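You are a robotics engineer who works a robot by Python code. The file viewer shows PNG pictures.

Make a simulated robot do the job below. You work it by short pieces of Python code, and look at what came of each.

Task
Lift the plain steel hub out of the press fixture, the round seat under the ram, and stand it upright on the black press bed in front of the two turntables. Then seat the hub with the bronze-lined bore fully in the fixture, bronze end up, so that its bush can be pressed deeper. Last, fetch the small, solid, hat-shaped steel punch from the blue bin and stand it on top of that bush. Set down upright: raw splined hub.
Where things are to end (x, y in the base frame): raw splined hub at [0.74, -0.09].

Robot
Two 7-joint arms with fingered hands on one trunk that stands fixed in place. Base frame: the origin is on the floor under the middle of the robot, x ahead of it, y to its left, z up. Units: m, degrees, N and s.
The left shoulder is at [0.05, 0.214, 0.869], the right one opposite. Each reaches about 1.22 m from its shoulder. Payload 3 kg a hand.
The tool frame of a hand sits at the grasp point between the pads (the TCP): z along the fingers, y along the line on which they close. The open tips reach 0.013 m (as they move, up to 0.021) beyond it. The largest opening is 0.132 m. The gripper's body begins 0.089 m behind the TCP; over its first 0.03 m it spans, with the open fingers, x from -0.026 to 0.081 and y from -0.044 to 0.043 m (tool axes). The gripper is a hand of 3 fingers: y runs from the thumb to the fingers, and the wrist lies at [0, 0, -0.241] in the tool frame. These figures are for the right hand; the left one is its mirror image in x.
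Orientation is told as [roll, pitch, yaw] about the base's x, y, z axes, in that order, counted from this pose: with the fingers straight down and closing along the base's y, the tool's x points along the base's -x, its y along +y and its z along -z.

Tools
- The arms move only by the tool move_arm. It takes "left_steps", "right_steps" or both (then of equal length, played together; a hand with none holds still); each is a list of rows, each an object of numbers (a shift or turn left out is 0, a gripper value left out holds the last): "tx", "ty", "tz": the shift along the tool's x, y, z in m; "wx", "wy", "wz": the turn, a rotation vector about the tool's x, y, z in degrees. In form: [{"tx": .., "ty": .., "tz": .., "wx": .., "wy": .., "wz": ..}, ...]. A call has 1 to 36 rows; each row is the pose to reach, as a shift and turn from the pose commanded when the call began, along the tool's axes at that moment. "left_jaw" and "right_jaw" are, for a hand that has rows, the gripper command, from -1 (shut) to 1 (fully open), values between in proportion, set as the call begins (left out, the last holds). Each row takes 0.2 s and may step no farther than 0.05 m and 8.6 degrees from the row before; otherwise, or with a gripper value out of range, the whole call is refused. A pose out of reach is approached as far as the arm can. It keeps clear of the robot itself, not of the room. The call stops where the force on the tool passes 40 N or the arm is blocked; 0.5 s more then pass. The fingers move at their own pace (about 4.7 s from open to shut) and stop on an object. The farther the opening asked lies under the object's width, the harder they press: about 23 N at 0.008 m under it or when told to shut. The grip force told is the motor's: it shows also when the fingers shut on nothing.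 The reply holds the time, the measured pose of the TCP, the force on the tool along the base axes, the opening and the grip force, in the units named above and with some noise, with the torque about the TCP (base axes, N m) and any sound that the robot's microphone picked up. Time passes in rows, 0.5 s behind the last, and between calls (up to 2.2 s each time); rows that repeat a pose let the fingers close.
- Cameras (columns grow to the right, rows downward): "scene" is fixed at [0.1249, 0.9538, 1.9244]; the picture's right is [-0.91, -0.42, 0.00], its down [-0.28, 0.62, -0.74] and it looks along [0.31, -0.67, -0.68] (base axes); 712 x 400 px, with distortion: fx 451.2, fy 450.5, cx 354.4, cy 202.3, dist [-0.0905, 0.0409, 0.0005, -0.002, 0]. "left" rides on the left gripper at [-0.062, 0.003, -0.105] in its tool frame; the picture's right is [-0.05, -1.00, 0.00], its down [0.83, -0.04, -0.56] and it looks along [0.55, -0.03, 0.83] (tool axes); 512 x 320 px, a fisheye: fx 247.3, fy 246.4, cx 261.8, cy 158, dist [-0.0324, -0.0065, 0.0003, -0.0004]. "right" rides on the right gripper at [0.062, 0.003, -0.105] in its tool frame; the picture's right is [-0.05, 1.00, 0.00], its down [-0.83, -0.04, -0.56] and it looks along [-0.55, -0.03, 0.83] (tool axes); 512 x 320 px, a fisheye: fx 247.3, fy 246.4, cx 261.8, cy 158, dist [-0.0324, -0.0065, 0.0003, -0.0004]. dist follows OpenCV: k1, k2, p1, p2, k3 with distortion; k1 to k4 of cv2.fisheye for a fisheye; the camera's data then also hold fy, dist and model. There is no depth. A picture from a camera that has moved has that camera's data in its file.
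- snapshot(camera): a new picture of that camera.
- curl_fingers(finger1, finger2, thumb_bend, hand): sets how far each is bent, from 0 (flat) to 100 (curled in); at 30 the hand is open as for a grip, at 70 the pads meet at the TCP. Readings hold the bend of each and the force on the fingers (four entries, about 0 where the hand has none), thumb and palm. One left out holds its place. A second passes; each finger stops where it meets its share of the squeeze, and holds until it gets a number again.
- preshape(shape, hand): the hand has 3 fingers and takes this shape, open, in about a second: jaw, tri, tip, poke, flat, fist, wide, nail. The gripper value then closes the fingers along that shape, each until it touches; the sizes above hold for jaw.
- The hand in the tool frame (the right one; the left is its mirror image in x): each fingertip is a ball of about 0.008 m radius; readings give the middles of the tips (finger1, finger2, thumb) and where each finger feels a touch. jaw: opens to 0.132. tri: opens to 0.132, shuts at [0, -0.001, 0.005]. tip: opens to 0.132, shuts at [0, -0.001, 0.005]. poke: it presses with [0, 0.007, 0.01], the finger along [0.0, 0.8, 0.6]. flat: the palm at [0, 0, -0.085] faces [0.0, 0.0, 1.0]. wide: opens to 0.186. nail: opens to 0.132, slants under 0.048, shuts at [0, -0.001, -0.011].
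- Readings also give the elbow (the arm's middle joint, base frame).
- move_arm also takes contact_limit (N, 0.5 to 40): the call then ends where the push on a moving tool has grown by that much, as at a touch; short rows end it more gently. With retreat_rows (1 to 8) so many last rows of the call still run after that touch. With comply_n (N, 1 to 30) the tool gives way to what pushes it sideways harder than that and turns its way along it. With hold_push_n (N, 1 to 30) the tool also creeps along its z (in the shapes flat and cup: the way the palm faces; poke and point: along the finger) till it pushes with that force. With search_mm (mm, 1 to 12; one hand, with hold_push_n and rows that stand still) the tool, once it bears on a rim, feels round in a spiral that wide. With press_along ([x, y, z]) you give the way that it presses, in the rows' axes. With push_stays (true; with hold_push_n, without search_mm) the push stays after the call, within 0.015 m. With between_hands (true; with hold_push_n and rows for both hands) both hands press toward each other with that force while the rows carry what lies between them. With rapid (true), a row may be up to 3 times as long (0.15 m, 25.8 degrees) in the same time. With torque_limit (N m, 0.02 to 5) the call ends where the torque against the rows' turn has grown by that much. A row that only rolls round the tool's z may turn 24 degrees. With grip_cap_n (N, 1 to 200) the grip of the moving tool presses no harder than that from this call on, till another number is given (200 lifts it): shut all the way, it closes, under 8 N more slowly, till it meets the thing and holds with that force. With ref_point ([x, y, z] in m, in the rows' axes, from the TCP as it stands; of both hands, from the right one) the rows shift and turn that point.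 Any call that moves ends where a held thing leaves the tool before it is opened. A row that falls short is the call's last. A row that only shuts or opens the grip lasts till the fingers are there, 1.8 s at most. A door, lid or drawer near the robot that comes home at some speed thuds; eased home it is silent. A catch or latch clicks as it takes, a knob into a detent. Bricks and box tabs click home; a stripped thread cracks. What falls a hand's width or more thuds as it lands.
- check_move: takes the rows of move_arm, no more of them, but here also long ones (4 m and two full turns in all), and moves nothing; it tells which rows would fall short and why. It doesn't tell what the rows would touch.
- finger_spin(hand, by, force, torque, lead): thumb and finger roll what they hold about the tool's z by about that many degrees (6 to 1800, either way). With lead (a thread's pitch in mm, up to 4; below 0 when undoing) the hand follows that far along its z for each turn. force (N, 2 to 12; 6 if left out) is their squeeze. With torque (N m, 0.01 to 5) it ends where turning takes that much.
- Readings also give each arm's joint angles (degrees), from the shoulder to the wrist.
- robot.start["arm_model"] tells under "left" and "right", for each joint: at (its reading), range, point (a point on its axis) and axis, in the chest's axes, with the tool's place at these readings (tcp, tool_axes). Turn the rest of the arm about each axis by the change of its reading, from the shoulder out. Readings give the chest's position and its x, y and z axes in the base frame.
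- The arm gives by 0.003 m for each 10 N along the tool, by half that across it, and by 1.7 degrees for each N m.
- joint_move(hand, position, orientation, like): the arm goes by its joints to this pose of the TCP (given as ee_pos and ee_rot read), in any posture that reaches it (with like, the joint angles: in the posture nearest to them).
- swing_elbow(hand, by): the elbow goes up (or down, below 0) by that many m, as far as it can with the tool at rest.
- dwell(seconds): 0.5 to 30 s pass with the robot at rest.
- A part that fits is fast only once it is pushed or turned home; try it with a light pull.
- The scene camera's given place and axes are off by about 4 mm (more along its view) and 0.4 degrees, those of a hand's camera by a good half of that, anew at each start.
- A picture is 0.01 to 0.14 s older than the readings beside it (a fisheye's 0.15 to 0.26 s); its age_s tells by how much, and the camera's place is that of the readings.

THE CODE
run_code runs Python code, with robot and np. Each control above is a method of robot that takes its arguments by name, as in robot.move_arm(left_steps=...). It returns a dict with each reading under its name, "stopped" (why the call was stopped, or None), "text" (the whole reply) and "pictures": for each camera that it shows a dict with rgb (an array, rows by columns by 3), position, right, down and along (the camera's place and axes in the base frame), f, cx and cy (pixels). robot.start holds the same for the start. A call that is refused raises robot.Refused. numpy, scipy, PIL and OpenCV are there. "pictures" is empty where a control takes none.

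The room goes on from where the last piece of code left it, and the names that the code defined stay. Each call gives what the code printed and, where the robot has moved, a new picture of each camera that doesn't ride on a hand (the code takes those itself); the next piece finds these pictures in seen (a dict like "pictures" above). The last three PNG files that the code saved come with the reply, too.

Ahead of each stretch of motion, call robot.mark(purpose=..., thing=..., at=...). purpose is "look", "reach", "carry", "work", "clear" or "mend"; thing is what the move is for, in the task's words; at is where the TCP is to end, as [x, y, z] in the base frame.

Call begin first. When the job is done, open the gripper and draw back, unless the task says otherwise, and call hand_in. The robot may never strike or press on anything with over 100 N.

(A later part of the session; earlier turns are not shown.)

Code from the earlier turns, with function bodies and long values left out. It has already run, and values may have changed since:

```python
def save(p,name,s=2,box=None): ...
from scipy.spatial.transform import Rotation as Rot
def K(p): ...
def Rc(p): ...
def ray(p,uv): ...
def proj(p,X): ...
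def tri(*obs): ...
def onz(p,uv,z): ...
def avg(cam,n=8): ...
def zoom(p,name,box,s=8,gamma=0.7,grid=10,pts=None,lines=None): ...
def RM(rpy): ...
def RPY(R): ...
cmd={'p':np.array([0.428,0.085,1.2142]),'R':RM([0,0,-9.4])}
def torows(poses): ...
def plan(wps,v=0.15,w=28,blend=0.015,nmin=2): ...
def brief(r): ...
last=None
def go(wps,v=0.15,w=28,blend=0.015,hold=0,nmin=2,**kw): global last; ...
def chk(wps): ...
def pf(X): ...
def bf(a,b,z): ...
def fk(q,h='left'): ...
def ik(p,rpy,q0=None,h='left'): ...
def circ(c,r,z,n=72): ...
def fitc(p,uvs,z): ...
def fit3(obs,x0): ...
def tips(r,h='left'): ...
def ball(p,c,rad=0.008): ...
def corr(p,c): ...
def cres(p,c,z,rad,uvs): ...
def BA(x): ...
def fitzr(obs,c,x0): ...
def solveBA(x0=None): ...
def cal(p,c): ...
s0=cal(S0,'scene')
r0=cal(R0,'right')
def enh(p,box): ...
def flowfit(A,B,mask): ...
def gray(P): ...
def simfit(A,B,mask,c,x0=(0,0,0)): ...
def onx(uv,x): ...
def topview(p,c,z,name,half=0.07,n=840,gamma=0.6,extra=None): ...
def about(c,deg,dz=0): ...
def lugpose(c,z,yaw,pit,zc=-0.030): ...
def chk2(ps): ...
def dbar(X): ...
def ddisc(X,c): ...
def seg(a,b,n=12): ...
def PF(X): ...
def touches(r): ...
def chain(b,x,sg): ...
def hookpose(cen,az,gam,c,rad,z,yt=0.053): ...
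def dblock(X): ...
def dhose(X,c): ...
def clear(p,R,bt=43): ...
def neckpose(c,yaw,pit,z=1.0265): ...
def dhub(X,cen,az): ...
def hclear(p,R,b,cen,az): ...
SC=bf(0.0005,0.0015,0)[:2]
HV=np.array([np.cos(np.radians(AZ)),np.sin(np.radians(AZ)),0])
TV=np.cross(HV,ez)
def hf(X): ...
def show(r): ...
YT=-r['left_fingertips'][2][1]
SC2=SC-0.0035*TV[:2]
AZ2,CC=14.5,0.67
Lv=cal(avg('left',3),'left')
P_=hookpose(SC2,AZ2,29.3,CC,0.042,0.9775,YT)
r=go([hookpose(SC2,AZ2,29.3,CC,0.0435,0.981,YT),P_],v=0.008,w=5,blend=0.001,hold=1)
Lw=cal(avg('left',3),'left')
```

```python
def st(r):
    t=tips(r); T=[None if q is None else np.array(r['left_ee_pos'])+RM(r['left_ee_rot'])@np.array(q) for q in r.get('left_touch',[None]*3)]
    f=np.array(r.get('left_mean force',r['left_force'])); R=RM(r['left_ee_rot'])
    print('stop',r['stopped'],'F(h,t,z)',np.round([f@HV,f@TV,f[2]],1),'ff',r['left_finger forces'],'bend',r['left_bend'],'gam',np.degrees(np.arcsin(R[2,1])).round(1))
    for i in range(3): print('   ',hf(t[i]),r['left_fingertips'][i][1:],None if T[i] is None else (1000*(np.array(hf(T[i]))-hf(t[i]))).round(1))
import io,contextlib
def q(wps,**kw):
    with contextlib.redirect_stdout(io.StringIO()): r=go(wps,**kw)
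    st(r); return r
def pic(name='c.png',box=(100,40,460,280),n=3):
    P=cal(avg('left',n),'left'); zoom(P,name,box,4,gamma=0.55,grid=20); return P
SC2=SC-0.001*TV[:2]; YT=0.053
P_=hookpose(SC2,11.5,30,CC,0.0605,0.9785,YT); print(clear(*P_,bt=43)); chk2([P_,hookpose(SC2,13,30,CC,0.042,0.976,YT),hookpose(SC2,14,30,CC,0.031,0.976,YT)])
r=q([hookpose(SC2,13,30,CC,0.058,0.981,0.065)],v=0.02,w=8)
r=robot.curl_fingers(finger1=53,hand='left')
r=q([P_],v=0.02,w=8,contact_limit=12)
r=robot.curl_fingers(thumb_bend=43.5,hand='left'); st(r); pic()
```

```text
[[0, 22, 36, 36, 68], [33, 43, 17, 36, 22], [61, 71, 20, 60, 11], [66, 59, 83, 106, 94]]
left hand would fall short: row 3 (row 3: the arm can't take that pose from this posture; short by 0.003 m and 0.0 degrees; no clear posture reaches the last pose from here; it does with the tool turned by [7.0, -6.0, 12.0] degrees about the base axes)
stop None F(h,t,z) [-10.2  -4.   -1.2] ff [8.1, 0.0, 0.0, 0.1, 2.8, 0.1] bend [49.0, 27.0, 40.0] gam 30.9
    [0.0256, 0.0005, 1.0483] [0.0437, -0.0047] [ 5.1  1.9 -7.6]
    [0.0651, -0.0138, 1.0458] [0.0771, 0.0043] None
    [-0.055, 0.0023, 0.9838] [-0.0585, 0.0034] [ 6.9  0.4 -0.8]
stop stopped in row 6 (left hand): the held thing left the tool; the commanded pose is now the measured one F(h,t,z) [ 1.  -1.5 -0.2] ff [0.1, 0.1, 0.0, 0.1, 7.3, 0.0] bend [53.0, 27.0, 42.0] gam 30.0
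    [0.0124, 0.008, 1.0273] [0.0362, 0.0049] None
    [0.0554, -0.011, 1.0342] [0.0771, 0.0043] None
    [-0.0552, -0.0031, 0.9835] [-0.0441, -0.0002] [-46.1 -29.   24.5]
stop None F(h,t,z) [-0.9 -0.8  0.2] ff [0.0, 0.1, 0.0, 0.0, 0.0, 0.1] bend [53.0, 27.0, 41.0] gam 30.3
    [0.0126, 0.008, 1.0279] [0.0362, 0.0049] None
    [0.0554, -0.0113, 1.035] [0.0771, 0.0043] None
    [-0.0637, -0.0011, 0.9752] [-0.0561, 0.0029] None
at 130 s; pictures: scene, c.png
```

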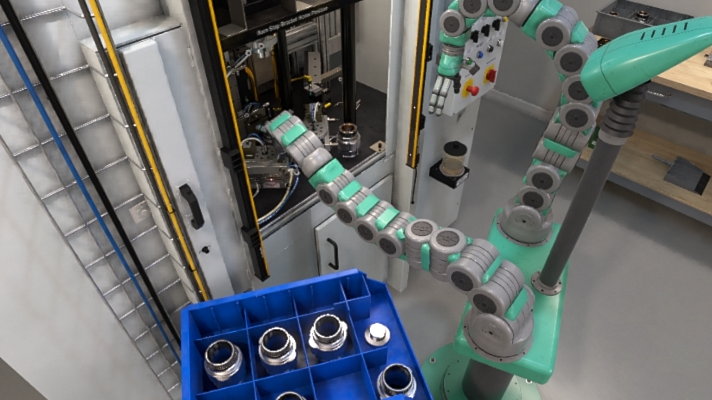

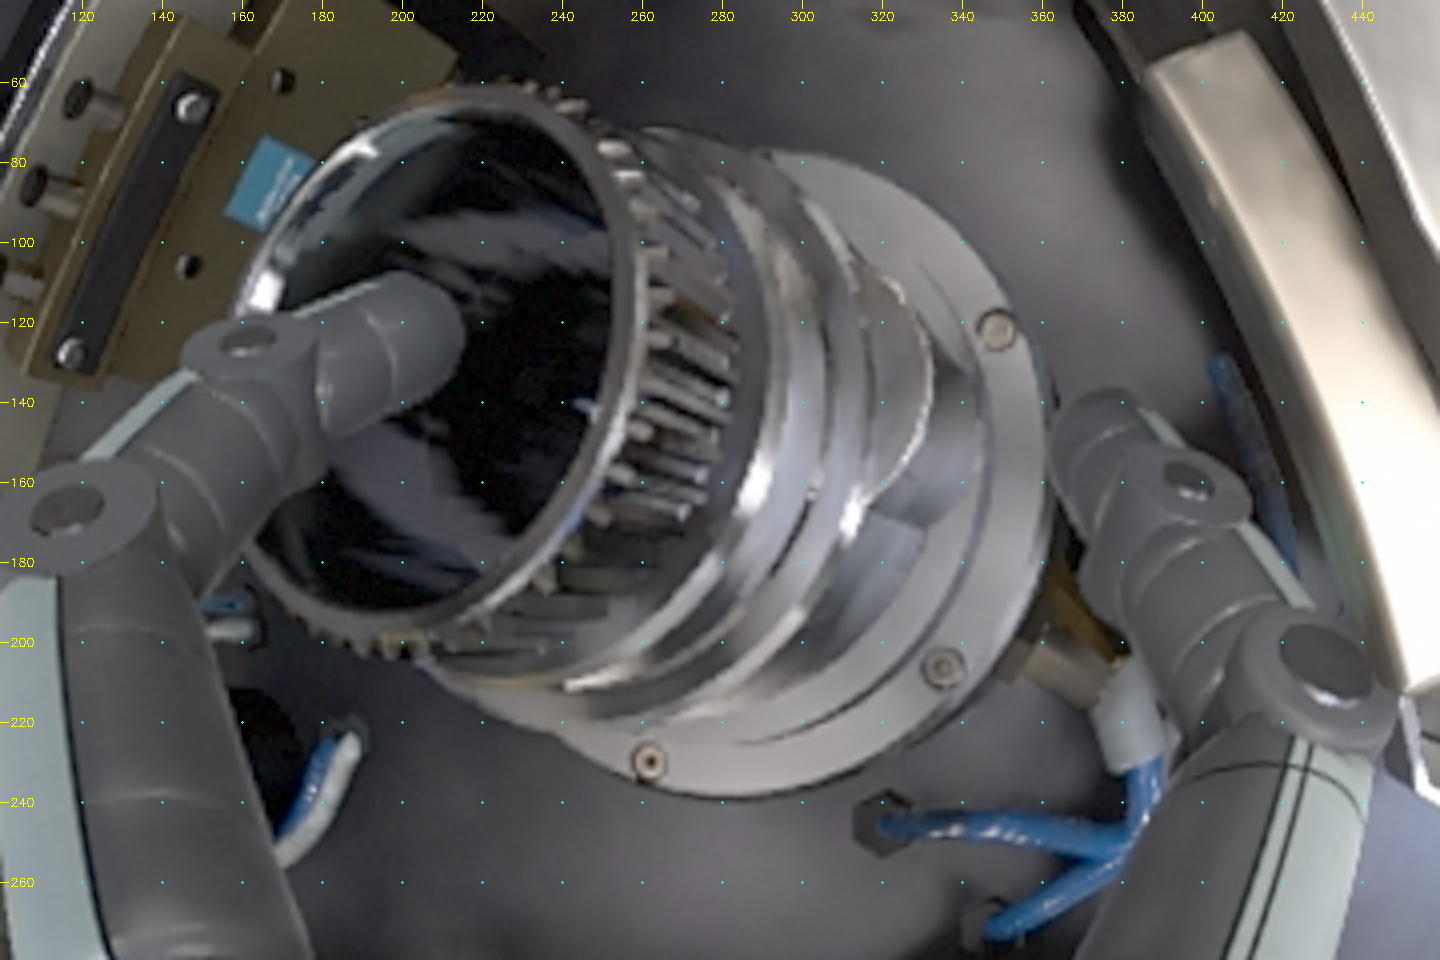

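```python
r=robot.curl_fingers(finger1=46,hand='left'); st(r)
SC2=SC+0.000*TV[:2]
r=q([hookpose(SC2,13,30,CC,0.052,0.9775,YT)],v=0.012,w=8,hold=1); pic()
```

```text
stop None F(h,t,z) [-3.4 -0.5 -1.3] ff [9.3, 0.0, 0.0, 0.0, 3.0, 0.0] bend [48.0, 27.0, 43.0] gam 30.5
    [0.0196, 0.007, 1.0324] [0.045, 0.0049] [ 7.7 -1.7 -1.4]
    [0.0547, -0.012, 1.0353] [0.0771, 0.0043] None
    [-0.0585, -0.001, 0.9788] [-0.0493, 0.0031] [-41.5 -31.6  29. ]
stop None F(h,t,z) [-13.5  -0.8   0.3] ff [9.9, 0.0, 0.0, 0.0, 3.3, 0.0] bend [51.0, 27.0, 42.0] gam 30.5
    [0.0205, 0.0065, 1.0329] [0.0409, 0.0021] [ 7.8 -0.8 -1.9]
    [0.0594, -0.0113, 1.0366] [0.0771, 0.0043] None
    [-0.0545, 0.0034, 0.979] [-0.0509, 0.0034] [ 6.3 -0.1  0.2]
at 133 s; pictures: scene, c.png
```

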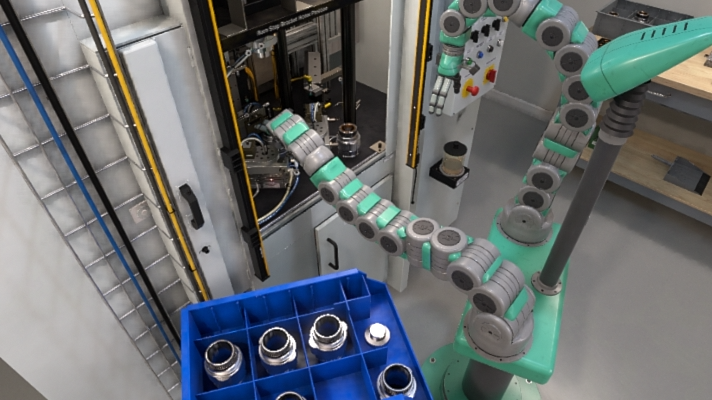

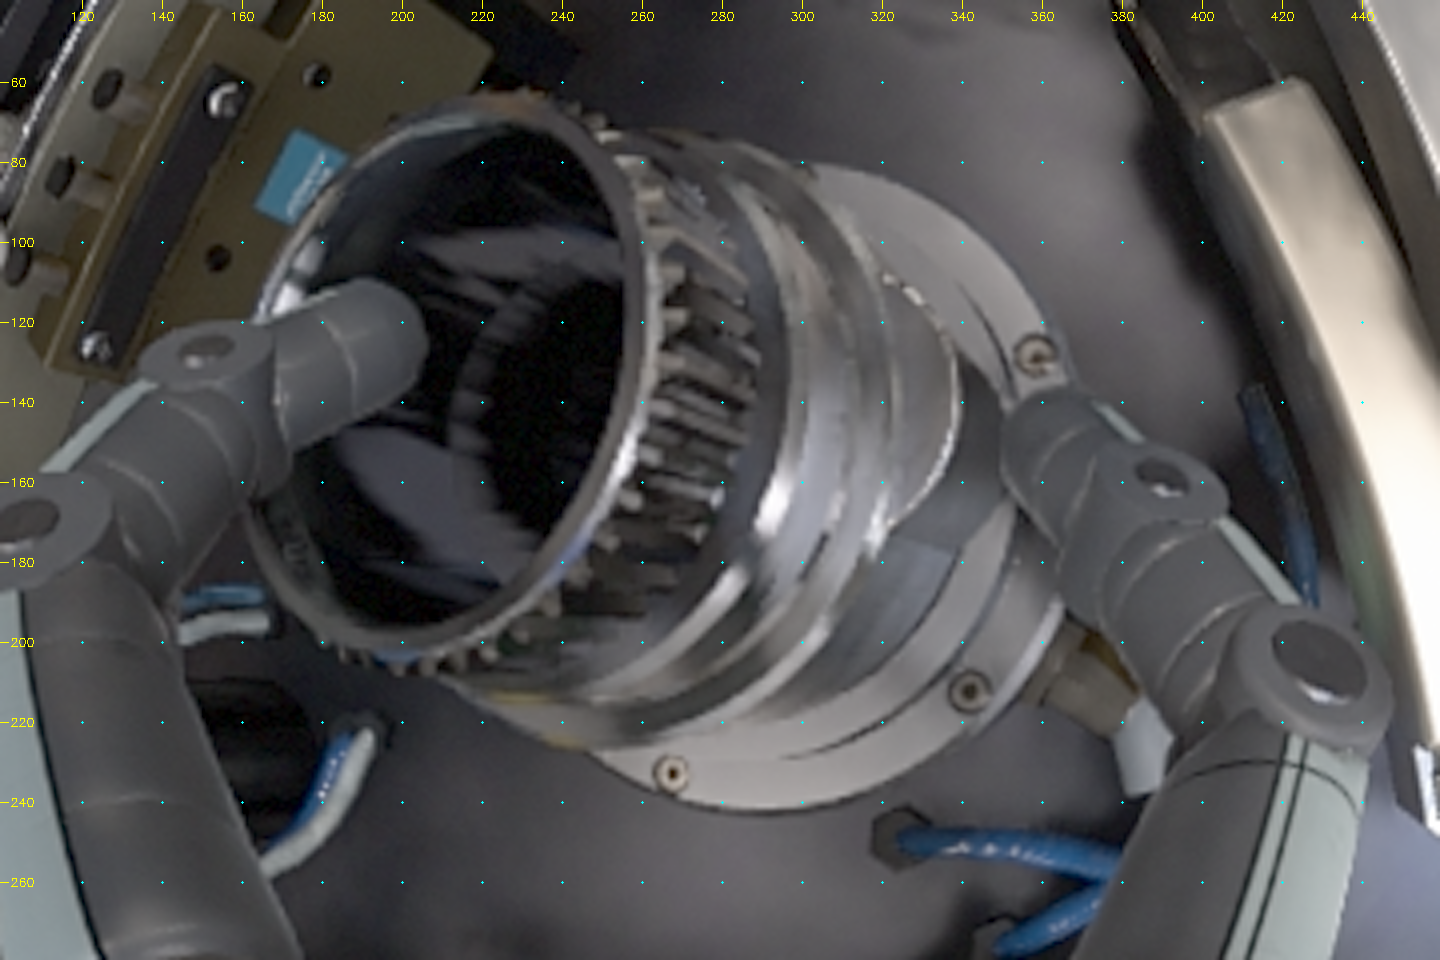

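```python
import inspect
print(cmd)
from PIL import Image
p=robot.snapshot(camera='left'); 
im=p['pictures']['left']['rgb']; Image.fromarray(im).resize((1024,640),Image.LANCZOS).save('l.png')
p=robot.snapshot(camera='scene'); 
im=p['pictures']['scene']['rgb']; Image.fromarray(im).resize((1424,800),Image.LANCZOS).save('s.png')
p=robot.snapshot(camera='right'); 
im=p['pictures']['right']['rgb']; Image.fromarray(im).resize((1024,640),Image.LANCZOS).save('r.png')
print(p['text'])
```

```text
{'p': array([ 0.95025187, -0.15732788,  1.00657161]), 'R': array([[ 0.15941906,  0.84382923,  0.51238442],
       [ 0.79869303,  0.19481333, -0.56933049],
       [-0.58023702,  0.5       , -0.64290357]])}
taken
at 133 s; pictures: l.png, s.png, r.png
```

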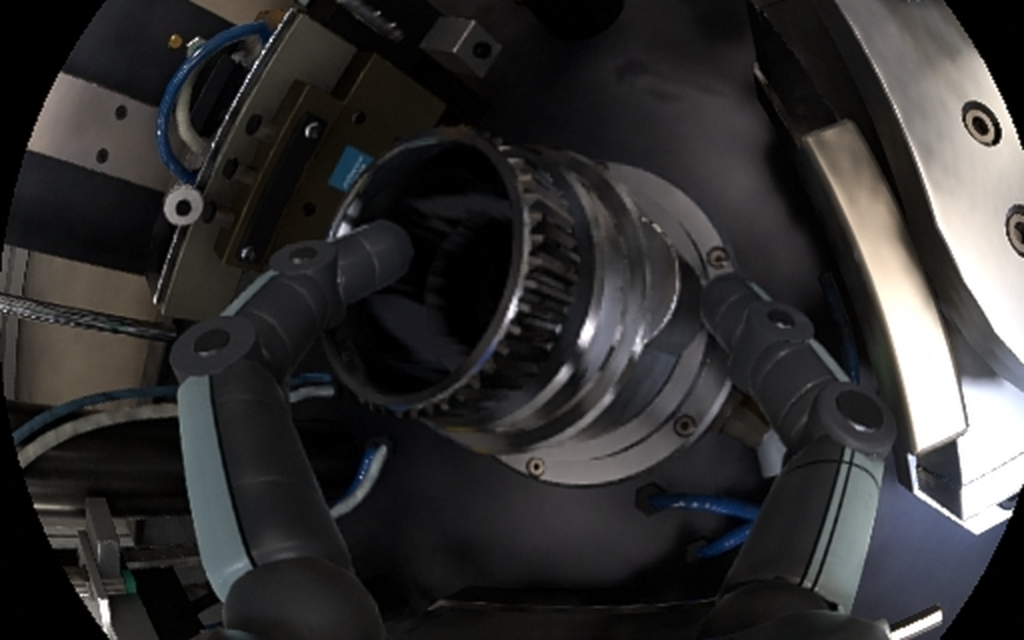

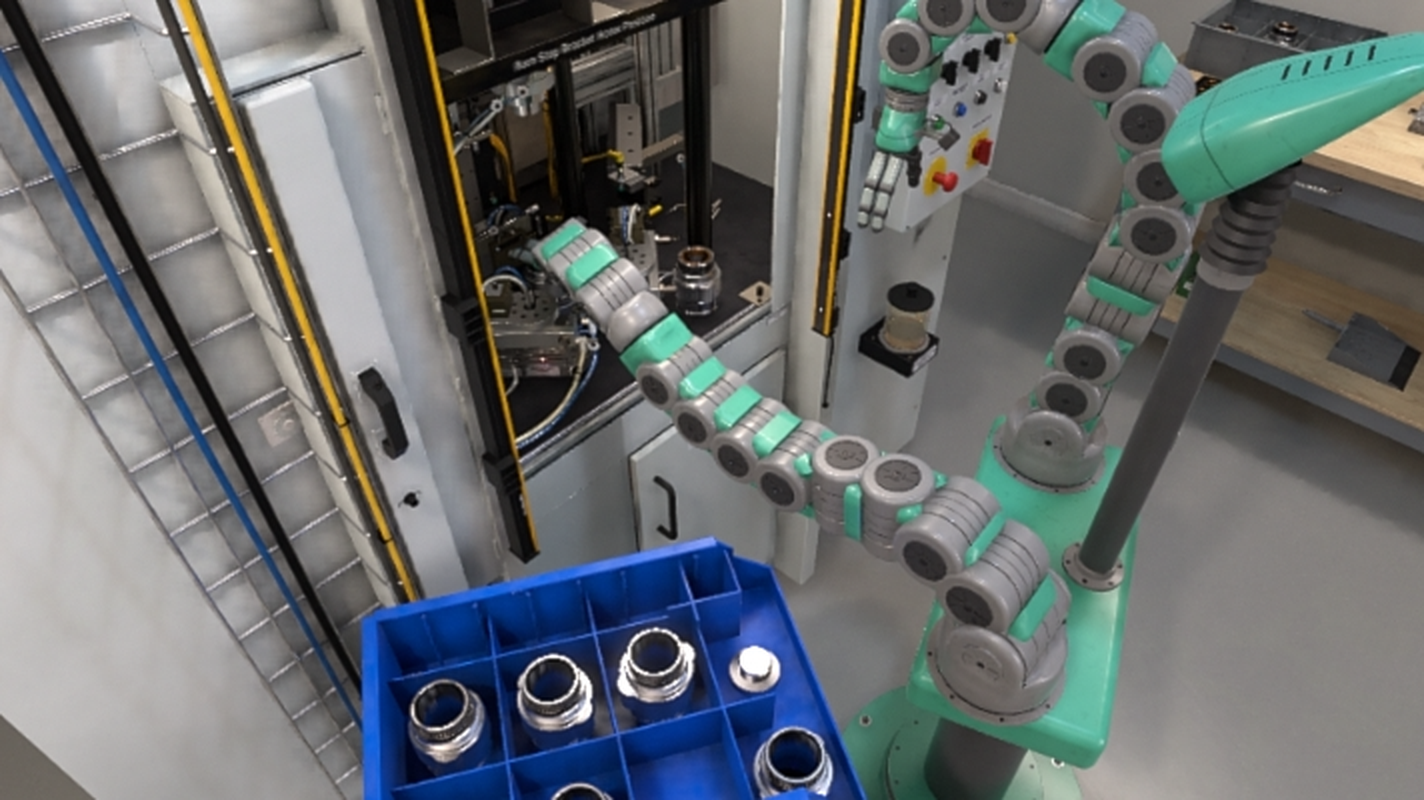

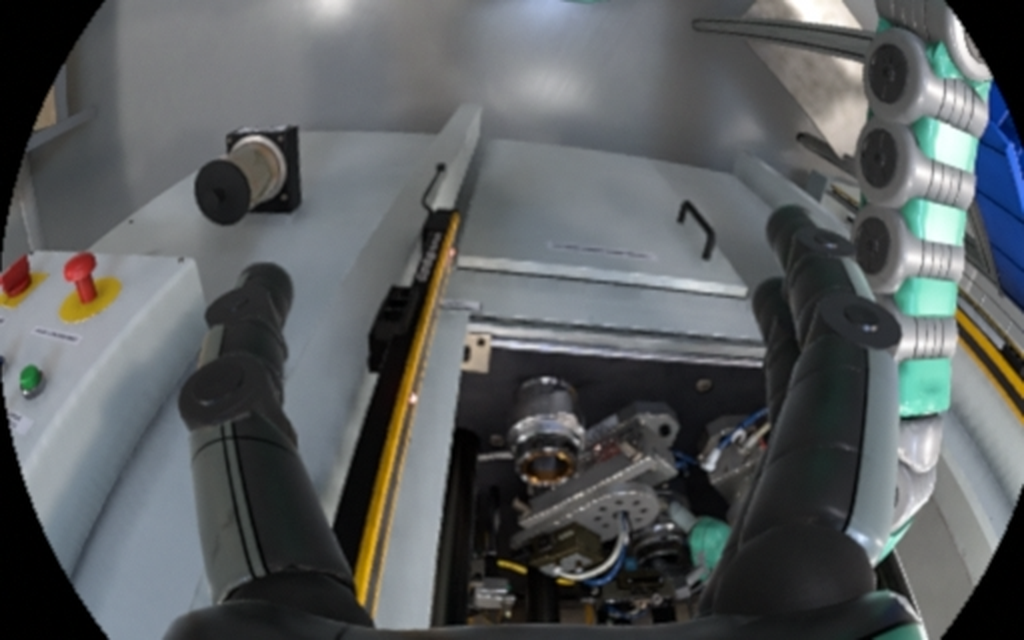

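```python
st(last)
P=hookpose(SC2,13,30,CC,0.045,0.979,YT)
robot.mark(purpose='mend',thing='raw splined hub',at=[float(x) for x in P[0]])
r=q([P],v=0.015,hold=2)
```

```text
stop None F(h,t,z) [-13.5  -0.8   0.3] ff [9.9, 0.0, 0.0, 0.0, 3.3, 0.0] bend [51.0, 27.0, 42.0] gam 30.5
    [0.0205, 0.0065, 1.0329] [0.0409, 0.0021] [ 7.8 -0.8 -1.9]
    [0.0594, -0.0113, 1.0366] [0.0771, 0.0043] None
    [-0.0545, 0.0034, 0.979] [-0.0509, 0.0034] [ 6.3 -0.1  0.2]
stop None F(h,t,z) [-19.   -2.8   1.5] ff [10.9, 0.1, 0.1, 0.1, 15.3, 0.0] bend [55.0, 27.0, 42.0] gam 30.0
    [0.02, 0.0082, 1.0344] [0.0342, 0.0028] [ 8.4 -2.1 -1.6]
    [0.0649, -0.0121, 1.0405] [0.0771, 0.0043] None
    [-0.0538, 0.0032, 0.9821] [-0.0555, 0.0026] [ 6.   0.3 -1.2]
at 135 s; pictures: scene
```

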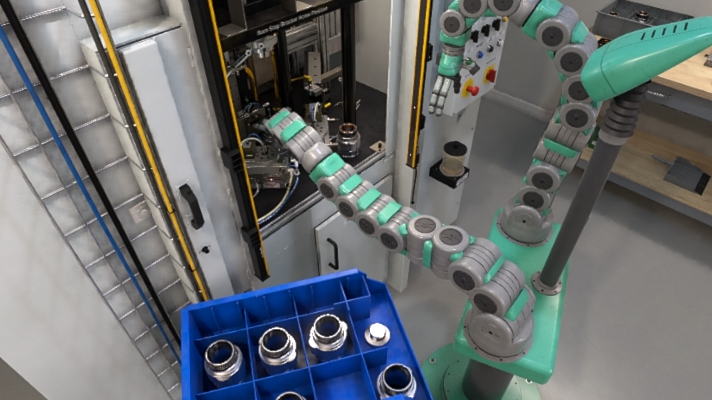

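```python
print(last['text'])
pic()
```

```text
t: 135.3
left_ee_pos: [0.9511, -0.158, 1.0116]
left_ee_rot: [38.0, -35.6, -100.8]
left_force: [-22.1, 0.4, -0.1]
left_mean force: [-19.24, -0.58, 1.5]
left_wrist_torque: [-0.09, 0.32, 0.05]
left_opening: 0.0763
left_grasp_force: 13.1
left_shape: fingers
left_bend: [55.0, 27.0, 42.0]
left_finger forces: [10.9, 0.1, 0.1, 0.1, 15.3, 0.0]
left_fingertips: [[-0.0128, 0.0342, 0.0028], [0.012, 0.0771, 0.0043], [0.0001, -0.0555, 0.0026]]
left_touch: [[-0.0079, 0.0408, 0.0059], -, [0.0023, -0.0509, 0.006]]
left_joint angles: [-15.4, 31.3, 1.1, -9.4, 26.3, 26.7, 20.9]
left_elbow: [0.5827, 0.0809, 1.0954]
right_ee_pos: [0.3716, -0.2281, 1.2496]
right_ee_rot: [-0.1, 0.0, -9.5]
right_force: [0.1, 0.4, 0.1]
right_mean force: [-0.14, 0.06, 0.12]
right_wrist_torque: [0.02, -0.04, -0.01]
right_opening: 0.1318
right_grasp_force: 0.1
right_shape: jaw
right_bend: [30.0, 30.0, 30.0]
right_finger forces: [0.1, 0.1, 0.1, 0.0, 0.0, 0.0]
right_fingertips: [[0.0111, 0.0743, 0.0042], [-0.0123, 0.0737, 0.0045], [-0.0004, -0.075, 0.0039]]
right_joint angles: [7.0, -2.5, -2.0, 18.9, 4.4, 37.3, -86.5]
right_elbow: [0.1221, -0.2005, 1.5197]
left joints allow a turn about the tool's z of: [190.0, -160.0]
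chest position: [-0.0004, -0.0002, 0.953]
chest axes: [[1.0, -0.0001, 0.0003], [0.0001, 1.0, 0.0], [-0.0003, 0.0, 1.0]]
at 135 s; pictures: c.png
```

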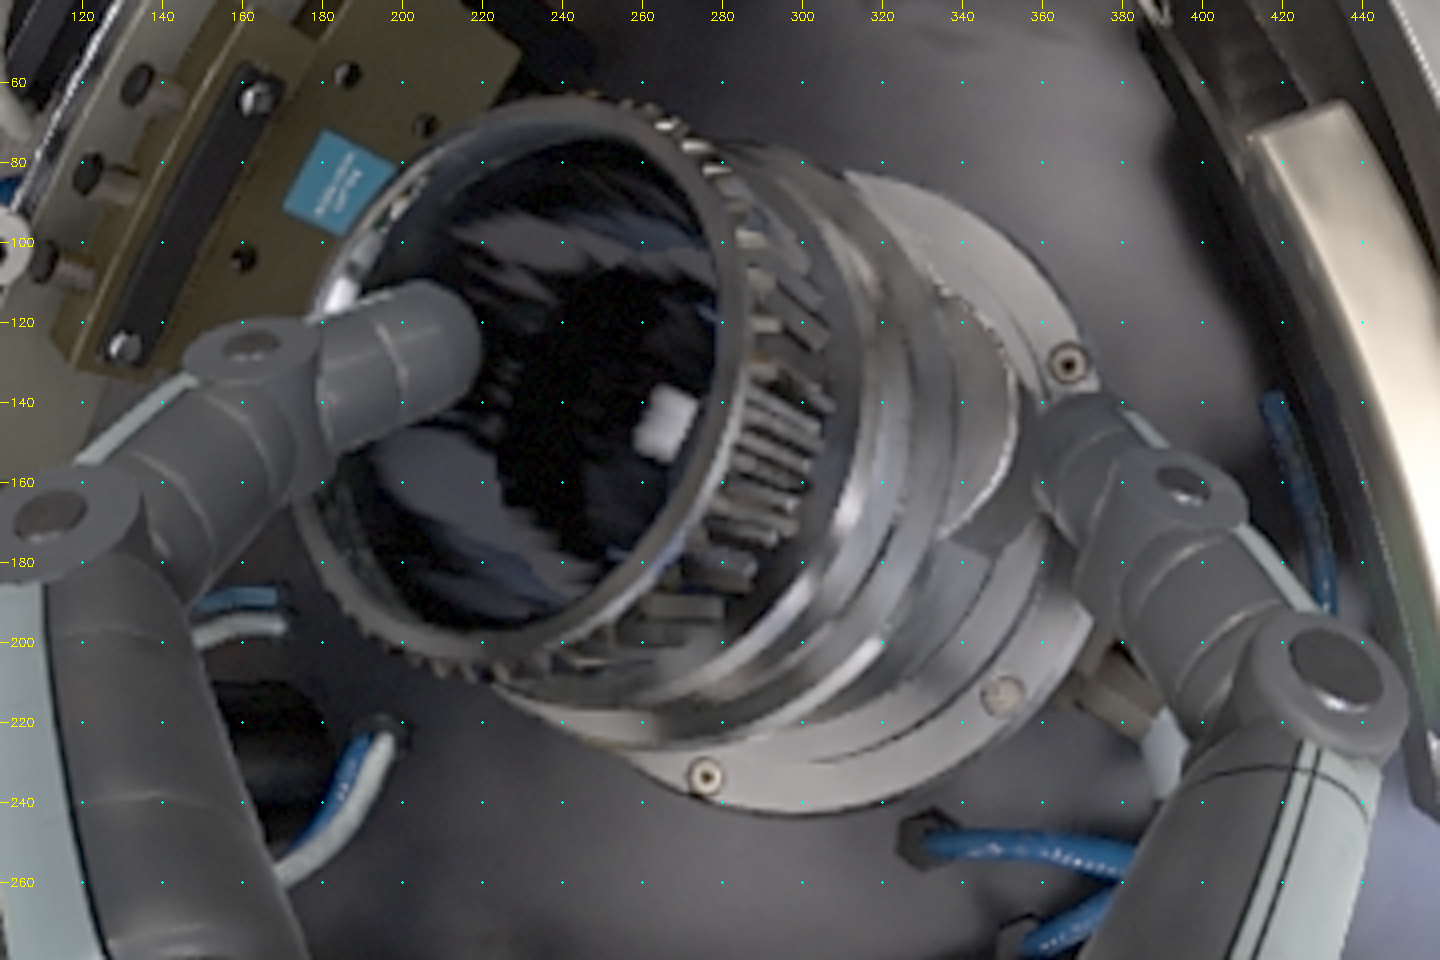

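```python
P=hookpose(SC2,13.5,29.5,CC,0.042,0.983,YT)
r=q([P],v=0.015,hold=3)
print(r['left_force'],r['left_wrist_torque'],r['left_joint angles'])
am=robot.start['arm_model']['left']; print([(j['at'],j['range']) for j in am['joints']] if 'joints' in am else am)
```

```text
stop None F(h,t,z) [-23.2  -2.5   0.9] ff [8.3, 0.0, 0.0, 0.1, 16.6, 0.0] bend [55.0, 27.0, 42.0] gam 29.1
    [0.0215, 0.0079, 1.0363] [0.0328, 0.0011] [ 9.3 -1.  -2.7]
    [0.0682, -0.011, 1.0415] [0.0771, 0.0043] None
    [-0.0536, 0.0057, 0.9839] [-0.058, 0.0034] [ 6.1 -0.1 -1.1]
[-25.5, -1.5, 0.6] [-0.06, 0.43, -0.09] [-14.9, 29.3, 0.7, -6.2, 26.7, 24.9, 18.7]
{'at': [-16.05, 0.75, -1.49, 17.99, 3.09, 35.26, 97.61], 'range': [[-141.0, 141.0], [-24.0, 37.0], [-36.0, 36.0], [-17.0, 37.0], [-164.0, 164.0], [-39.0, 39.0], [-172.0, 172.0]], 'point': [[0.05, 0.2137, -0.085], [0.0529, 0.2129, 0.1515], [0.0581, 0.2094, 0.3029], [0.188, 0.1583, 0.551], [0.2577, 0.1369, 0.5715], [0.4281, 0.0848, 0.5022], [0.4281, 0.0848, 0.4422]], 'axis': [[0.0, 0.0, 1.0], [0.8296, 2.883, 0.0], [-1.9205, 0.5527, 0.0788], [1.1126, 3.8366, 0.2075], [-0.9202, 0.2816, -0.2719], [0.8778, 2.8687, 0.0], [0.0003, -0.0001, 1.0]], 'slides': [False, False, False, False, False, False, False], 'tcp': [0.428, 0.0848, 0.2609], 'tool_axes': [[-0.9866, 0.1634, 0.0003], [0.1634, 0.9866, 0.0], [-0.0003, 0.0001, -1.0]]}
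at 137 s; pictures: scene
```

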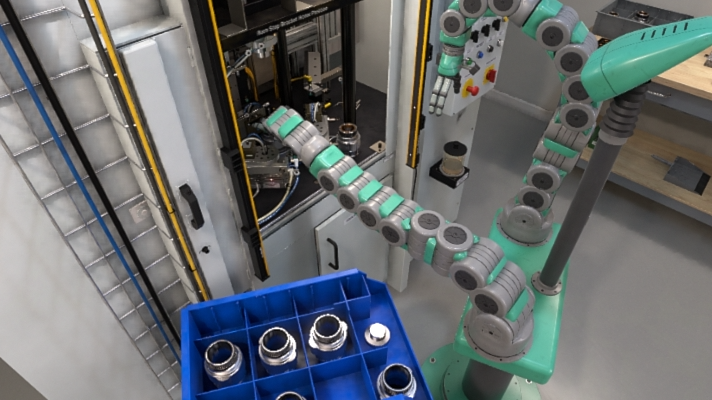

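```python
P=hookpose(SC2,15,28,CC,0.039,0.987,YT)
chk2([P]); print(clear(*P,40))
r=q([P],v=0.015,hold=3)
print(r['left_force'],r['left_wrist_torque'],r['left_joint angles'])
```

```text
left hand would fall short: row 1 (row 1: the arm can't take that pose from this posture; short by 0.005 m and 2.0 degrees; no clear posture reaches the last pose from here; it does with the tool turned by [8.0, -6.0, 11.0] degrees about the base axes)
[[16, 34, 36, 49, 64], [48, 57, 19, 47, 23], [73, 83, 27, 69, 9], [82, 77, 88, 119, 95]]
stop None F(h,t,z) [-24.4   0.2   0.8] ff [7.7, 0.1, 0.0, 0.0, 16.3, 0.1] bend [55.0, 27.0, 42.0] gam 28.7
    [0.0233, 0.0072, 1.0395] [0.0339, 0.0009] [ 8.9 -0.9 -4.3]
    [0.0691, -0.0121, 1.0434] [0.0771, 0.0043] None
    [-0.0529, 0.0052, 0.9866] [-0.058, 0.0034] [ 6.4  0.4 -2. ]
[-24.0, -4.4, 0.8] [-0.07, 0.36, -0.13] [-15.6, 27.8, 1.1, -3.8, 27.2, 23.5, 16.7]
at 138 s; pictures: scene
```

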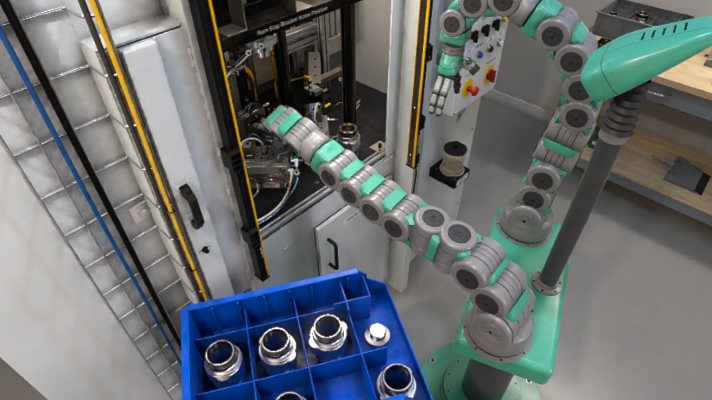

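```python
P1=hookpose(SC2,14,29.3,CC,0.0515,0.984,YT); P2=hookpose(SC2,13.5,29.5,CC,0.0515,0.9745,YT)
r=q([P1,P2],v=0.02,blend=0.002,hold=3)
print(r['left_force'],r['left_wrist_torque'],r['left_joint angles']); print(np.array(r['left_ee_pos'])-cmd['p'], np.degrees(Rot.from_matrix(RM(r['left_ee_rot'])@cmd['R'].T).as_rotvec()).round(1))
```

```text
stop stopped in row 11 (left hand): the held thing left the tool; the commanded pose is now the measured one F(h,t,z) [-11.5  -2.7   7.2] ff [5.9, 0.1, 0.1, 0.0, 2.8, 0.0] bend [49.0, 27.0, 42.0] gam 31.4
    [0.0198, 0.0064, 1.0323] [0.0431, 0.0024] [ 8.5 -2.2 -2.5]
    [0.0569, -0.0122, 1.0351] [0.0771, 0.0043] None
    [-0.0537, 0.0025, 0.9776] [-0.0478, 0.0033] [6.8 1.5 0.4]
[-8.5, 1.6, 0.1] [-0.02, -0.03, -0.02] [-13.2, 23.3, -0.9, 4.3, 32.3, 17.0, 5.2]
[0. 0. 0.] [0. 0. 0.]
at 141 s; pictures: scene
```

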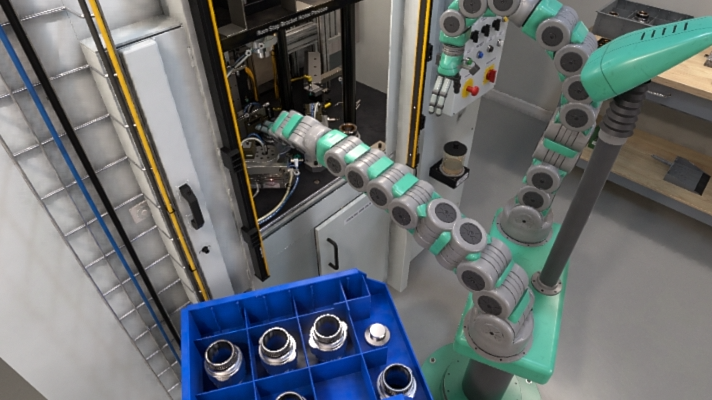

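```python
PL=cal(avg('left',6),'left'); PR=cal(avg('right',8),'right'); PS=cal(avg('scene',8),'scene')
zoom(PL,'l.png',(0,0,512,320),3,gamma=0.55,grid=20)
zoom(r0,'r.png',(200,150,420,320),6,gamma=0.55,grid=10)
zoom(s0,'s.png',(220,20,420,220),6,gamma=0.55,grid=10)
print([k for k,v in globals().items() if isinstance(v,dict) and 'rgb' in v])
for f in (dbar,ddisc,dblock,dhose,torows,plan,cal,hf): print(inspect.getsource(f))
print(robot.start['arm_model']['right'])
```

```text
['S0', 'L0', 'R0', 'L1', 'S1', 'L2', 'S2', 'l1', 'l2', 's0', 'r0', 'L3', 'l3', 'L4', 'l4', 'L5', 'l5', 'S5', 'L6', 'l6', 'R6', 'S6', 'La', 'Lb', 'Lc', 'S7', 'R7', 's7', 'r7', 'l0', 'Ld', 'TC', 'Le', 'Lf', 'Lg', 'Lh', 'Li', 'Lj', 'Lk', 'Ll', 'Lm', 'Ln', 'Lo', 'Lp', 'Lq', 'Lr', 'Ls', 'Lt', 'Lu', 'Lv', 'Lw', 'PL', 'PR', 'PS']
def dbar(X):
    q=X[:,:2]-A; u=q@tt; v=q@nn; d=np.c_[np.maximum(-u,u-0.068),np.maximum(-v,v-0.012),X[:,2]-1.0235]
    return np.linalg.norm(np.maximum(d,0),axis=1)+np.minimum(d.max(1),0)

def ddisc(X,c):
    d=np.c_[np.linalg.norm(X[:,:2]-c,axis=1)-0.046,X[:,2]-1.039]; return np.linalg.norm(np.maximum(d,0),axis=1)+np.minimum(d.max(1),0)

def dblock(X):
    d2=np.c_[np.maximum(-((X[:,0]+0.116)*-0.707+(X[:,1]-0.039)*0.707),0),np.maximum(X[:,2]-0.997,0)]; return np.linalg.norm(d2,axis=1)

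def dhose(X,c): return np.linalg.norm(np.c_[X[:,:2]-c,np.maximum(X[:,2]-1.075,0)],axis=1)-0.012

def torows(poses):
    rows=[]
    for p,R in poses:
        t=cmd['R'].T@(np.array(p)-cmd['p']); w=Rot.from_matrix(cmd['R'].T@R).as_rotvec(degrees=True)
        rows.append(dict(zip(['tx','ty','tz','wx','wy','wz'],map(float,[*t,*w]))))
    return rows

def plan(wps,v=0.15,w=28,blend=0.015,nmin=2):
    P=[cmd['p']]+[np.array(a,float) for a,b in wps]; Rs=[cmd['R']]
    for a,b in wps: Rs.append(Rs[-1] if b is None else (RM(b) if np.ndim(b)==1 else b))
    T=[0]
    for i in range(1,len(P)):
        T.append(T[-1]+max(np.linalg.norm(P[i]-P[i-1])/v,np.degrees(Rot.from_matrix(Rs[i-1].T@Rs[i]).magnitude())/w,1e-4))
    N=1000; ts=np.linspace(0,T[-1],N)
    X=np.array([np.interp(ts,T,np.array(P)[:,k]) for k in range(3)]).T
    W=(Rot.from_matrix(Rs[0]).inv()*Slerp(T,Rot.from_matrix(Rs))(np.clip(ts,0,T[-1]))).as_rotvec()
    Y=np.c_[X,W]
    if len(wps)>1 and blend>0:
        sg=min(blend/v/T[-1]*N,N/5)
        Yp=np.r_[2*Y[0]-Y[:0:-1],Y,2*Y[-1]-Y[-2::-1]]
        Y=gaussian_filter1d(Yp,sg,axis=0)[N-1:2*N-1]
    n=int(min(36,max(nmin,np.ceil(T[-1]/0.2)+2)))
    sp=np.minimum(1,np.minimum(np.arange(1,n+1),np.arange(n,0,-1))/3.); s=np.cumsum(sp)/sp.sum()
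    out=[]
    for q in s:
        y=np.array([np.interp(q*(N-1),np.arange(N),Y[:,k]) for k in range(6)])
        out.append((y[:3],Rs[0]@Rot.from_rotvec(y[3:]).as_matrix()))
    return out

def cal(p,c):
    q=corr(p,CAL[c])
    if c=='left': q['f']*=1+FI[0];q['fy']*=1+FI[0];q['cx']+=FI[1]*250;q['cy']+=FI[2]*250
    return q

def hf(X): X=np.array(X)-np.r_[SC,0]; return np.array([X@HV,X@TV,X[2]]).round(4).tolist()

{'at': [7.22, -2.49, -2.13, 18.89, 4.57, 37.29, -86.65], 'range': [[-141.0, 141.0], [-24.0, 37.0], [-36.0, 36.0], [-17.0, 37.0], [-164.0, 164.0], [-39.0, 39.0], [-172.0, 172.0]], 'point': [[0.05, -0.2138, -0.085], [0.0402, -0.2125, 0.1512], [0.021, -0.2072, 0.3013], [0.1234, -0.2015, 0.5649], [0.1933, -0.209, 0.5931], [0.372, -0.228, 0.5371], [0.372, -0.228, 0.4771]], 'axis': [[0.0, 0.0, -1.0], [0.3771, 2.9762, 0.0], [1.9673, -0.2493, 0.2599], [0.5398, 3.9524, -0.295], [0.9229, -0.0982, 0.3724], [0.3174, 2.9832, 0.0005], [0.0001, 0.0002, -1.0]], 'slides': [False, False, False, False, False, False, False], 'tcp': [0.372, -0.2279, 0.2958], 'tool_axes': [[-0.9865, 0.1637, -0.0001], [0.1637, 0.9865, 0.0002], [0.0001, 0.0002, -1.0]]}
at 141 s; pictures: l.png, r.png, s.png
```

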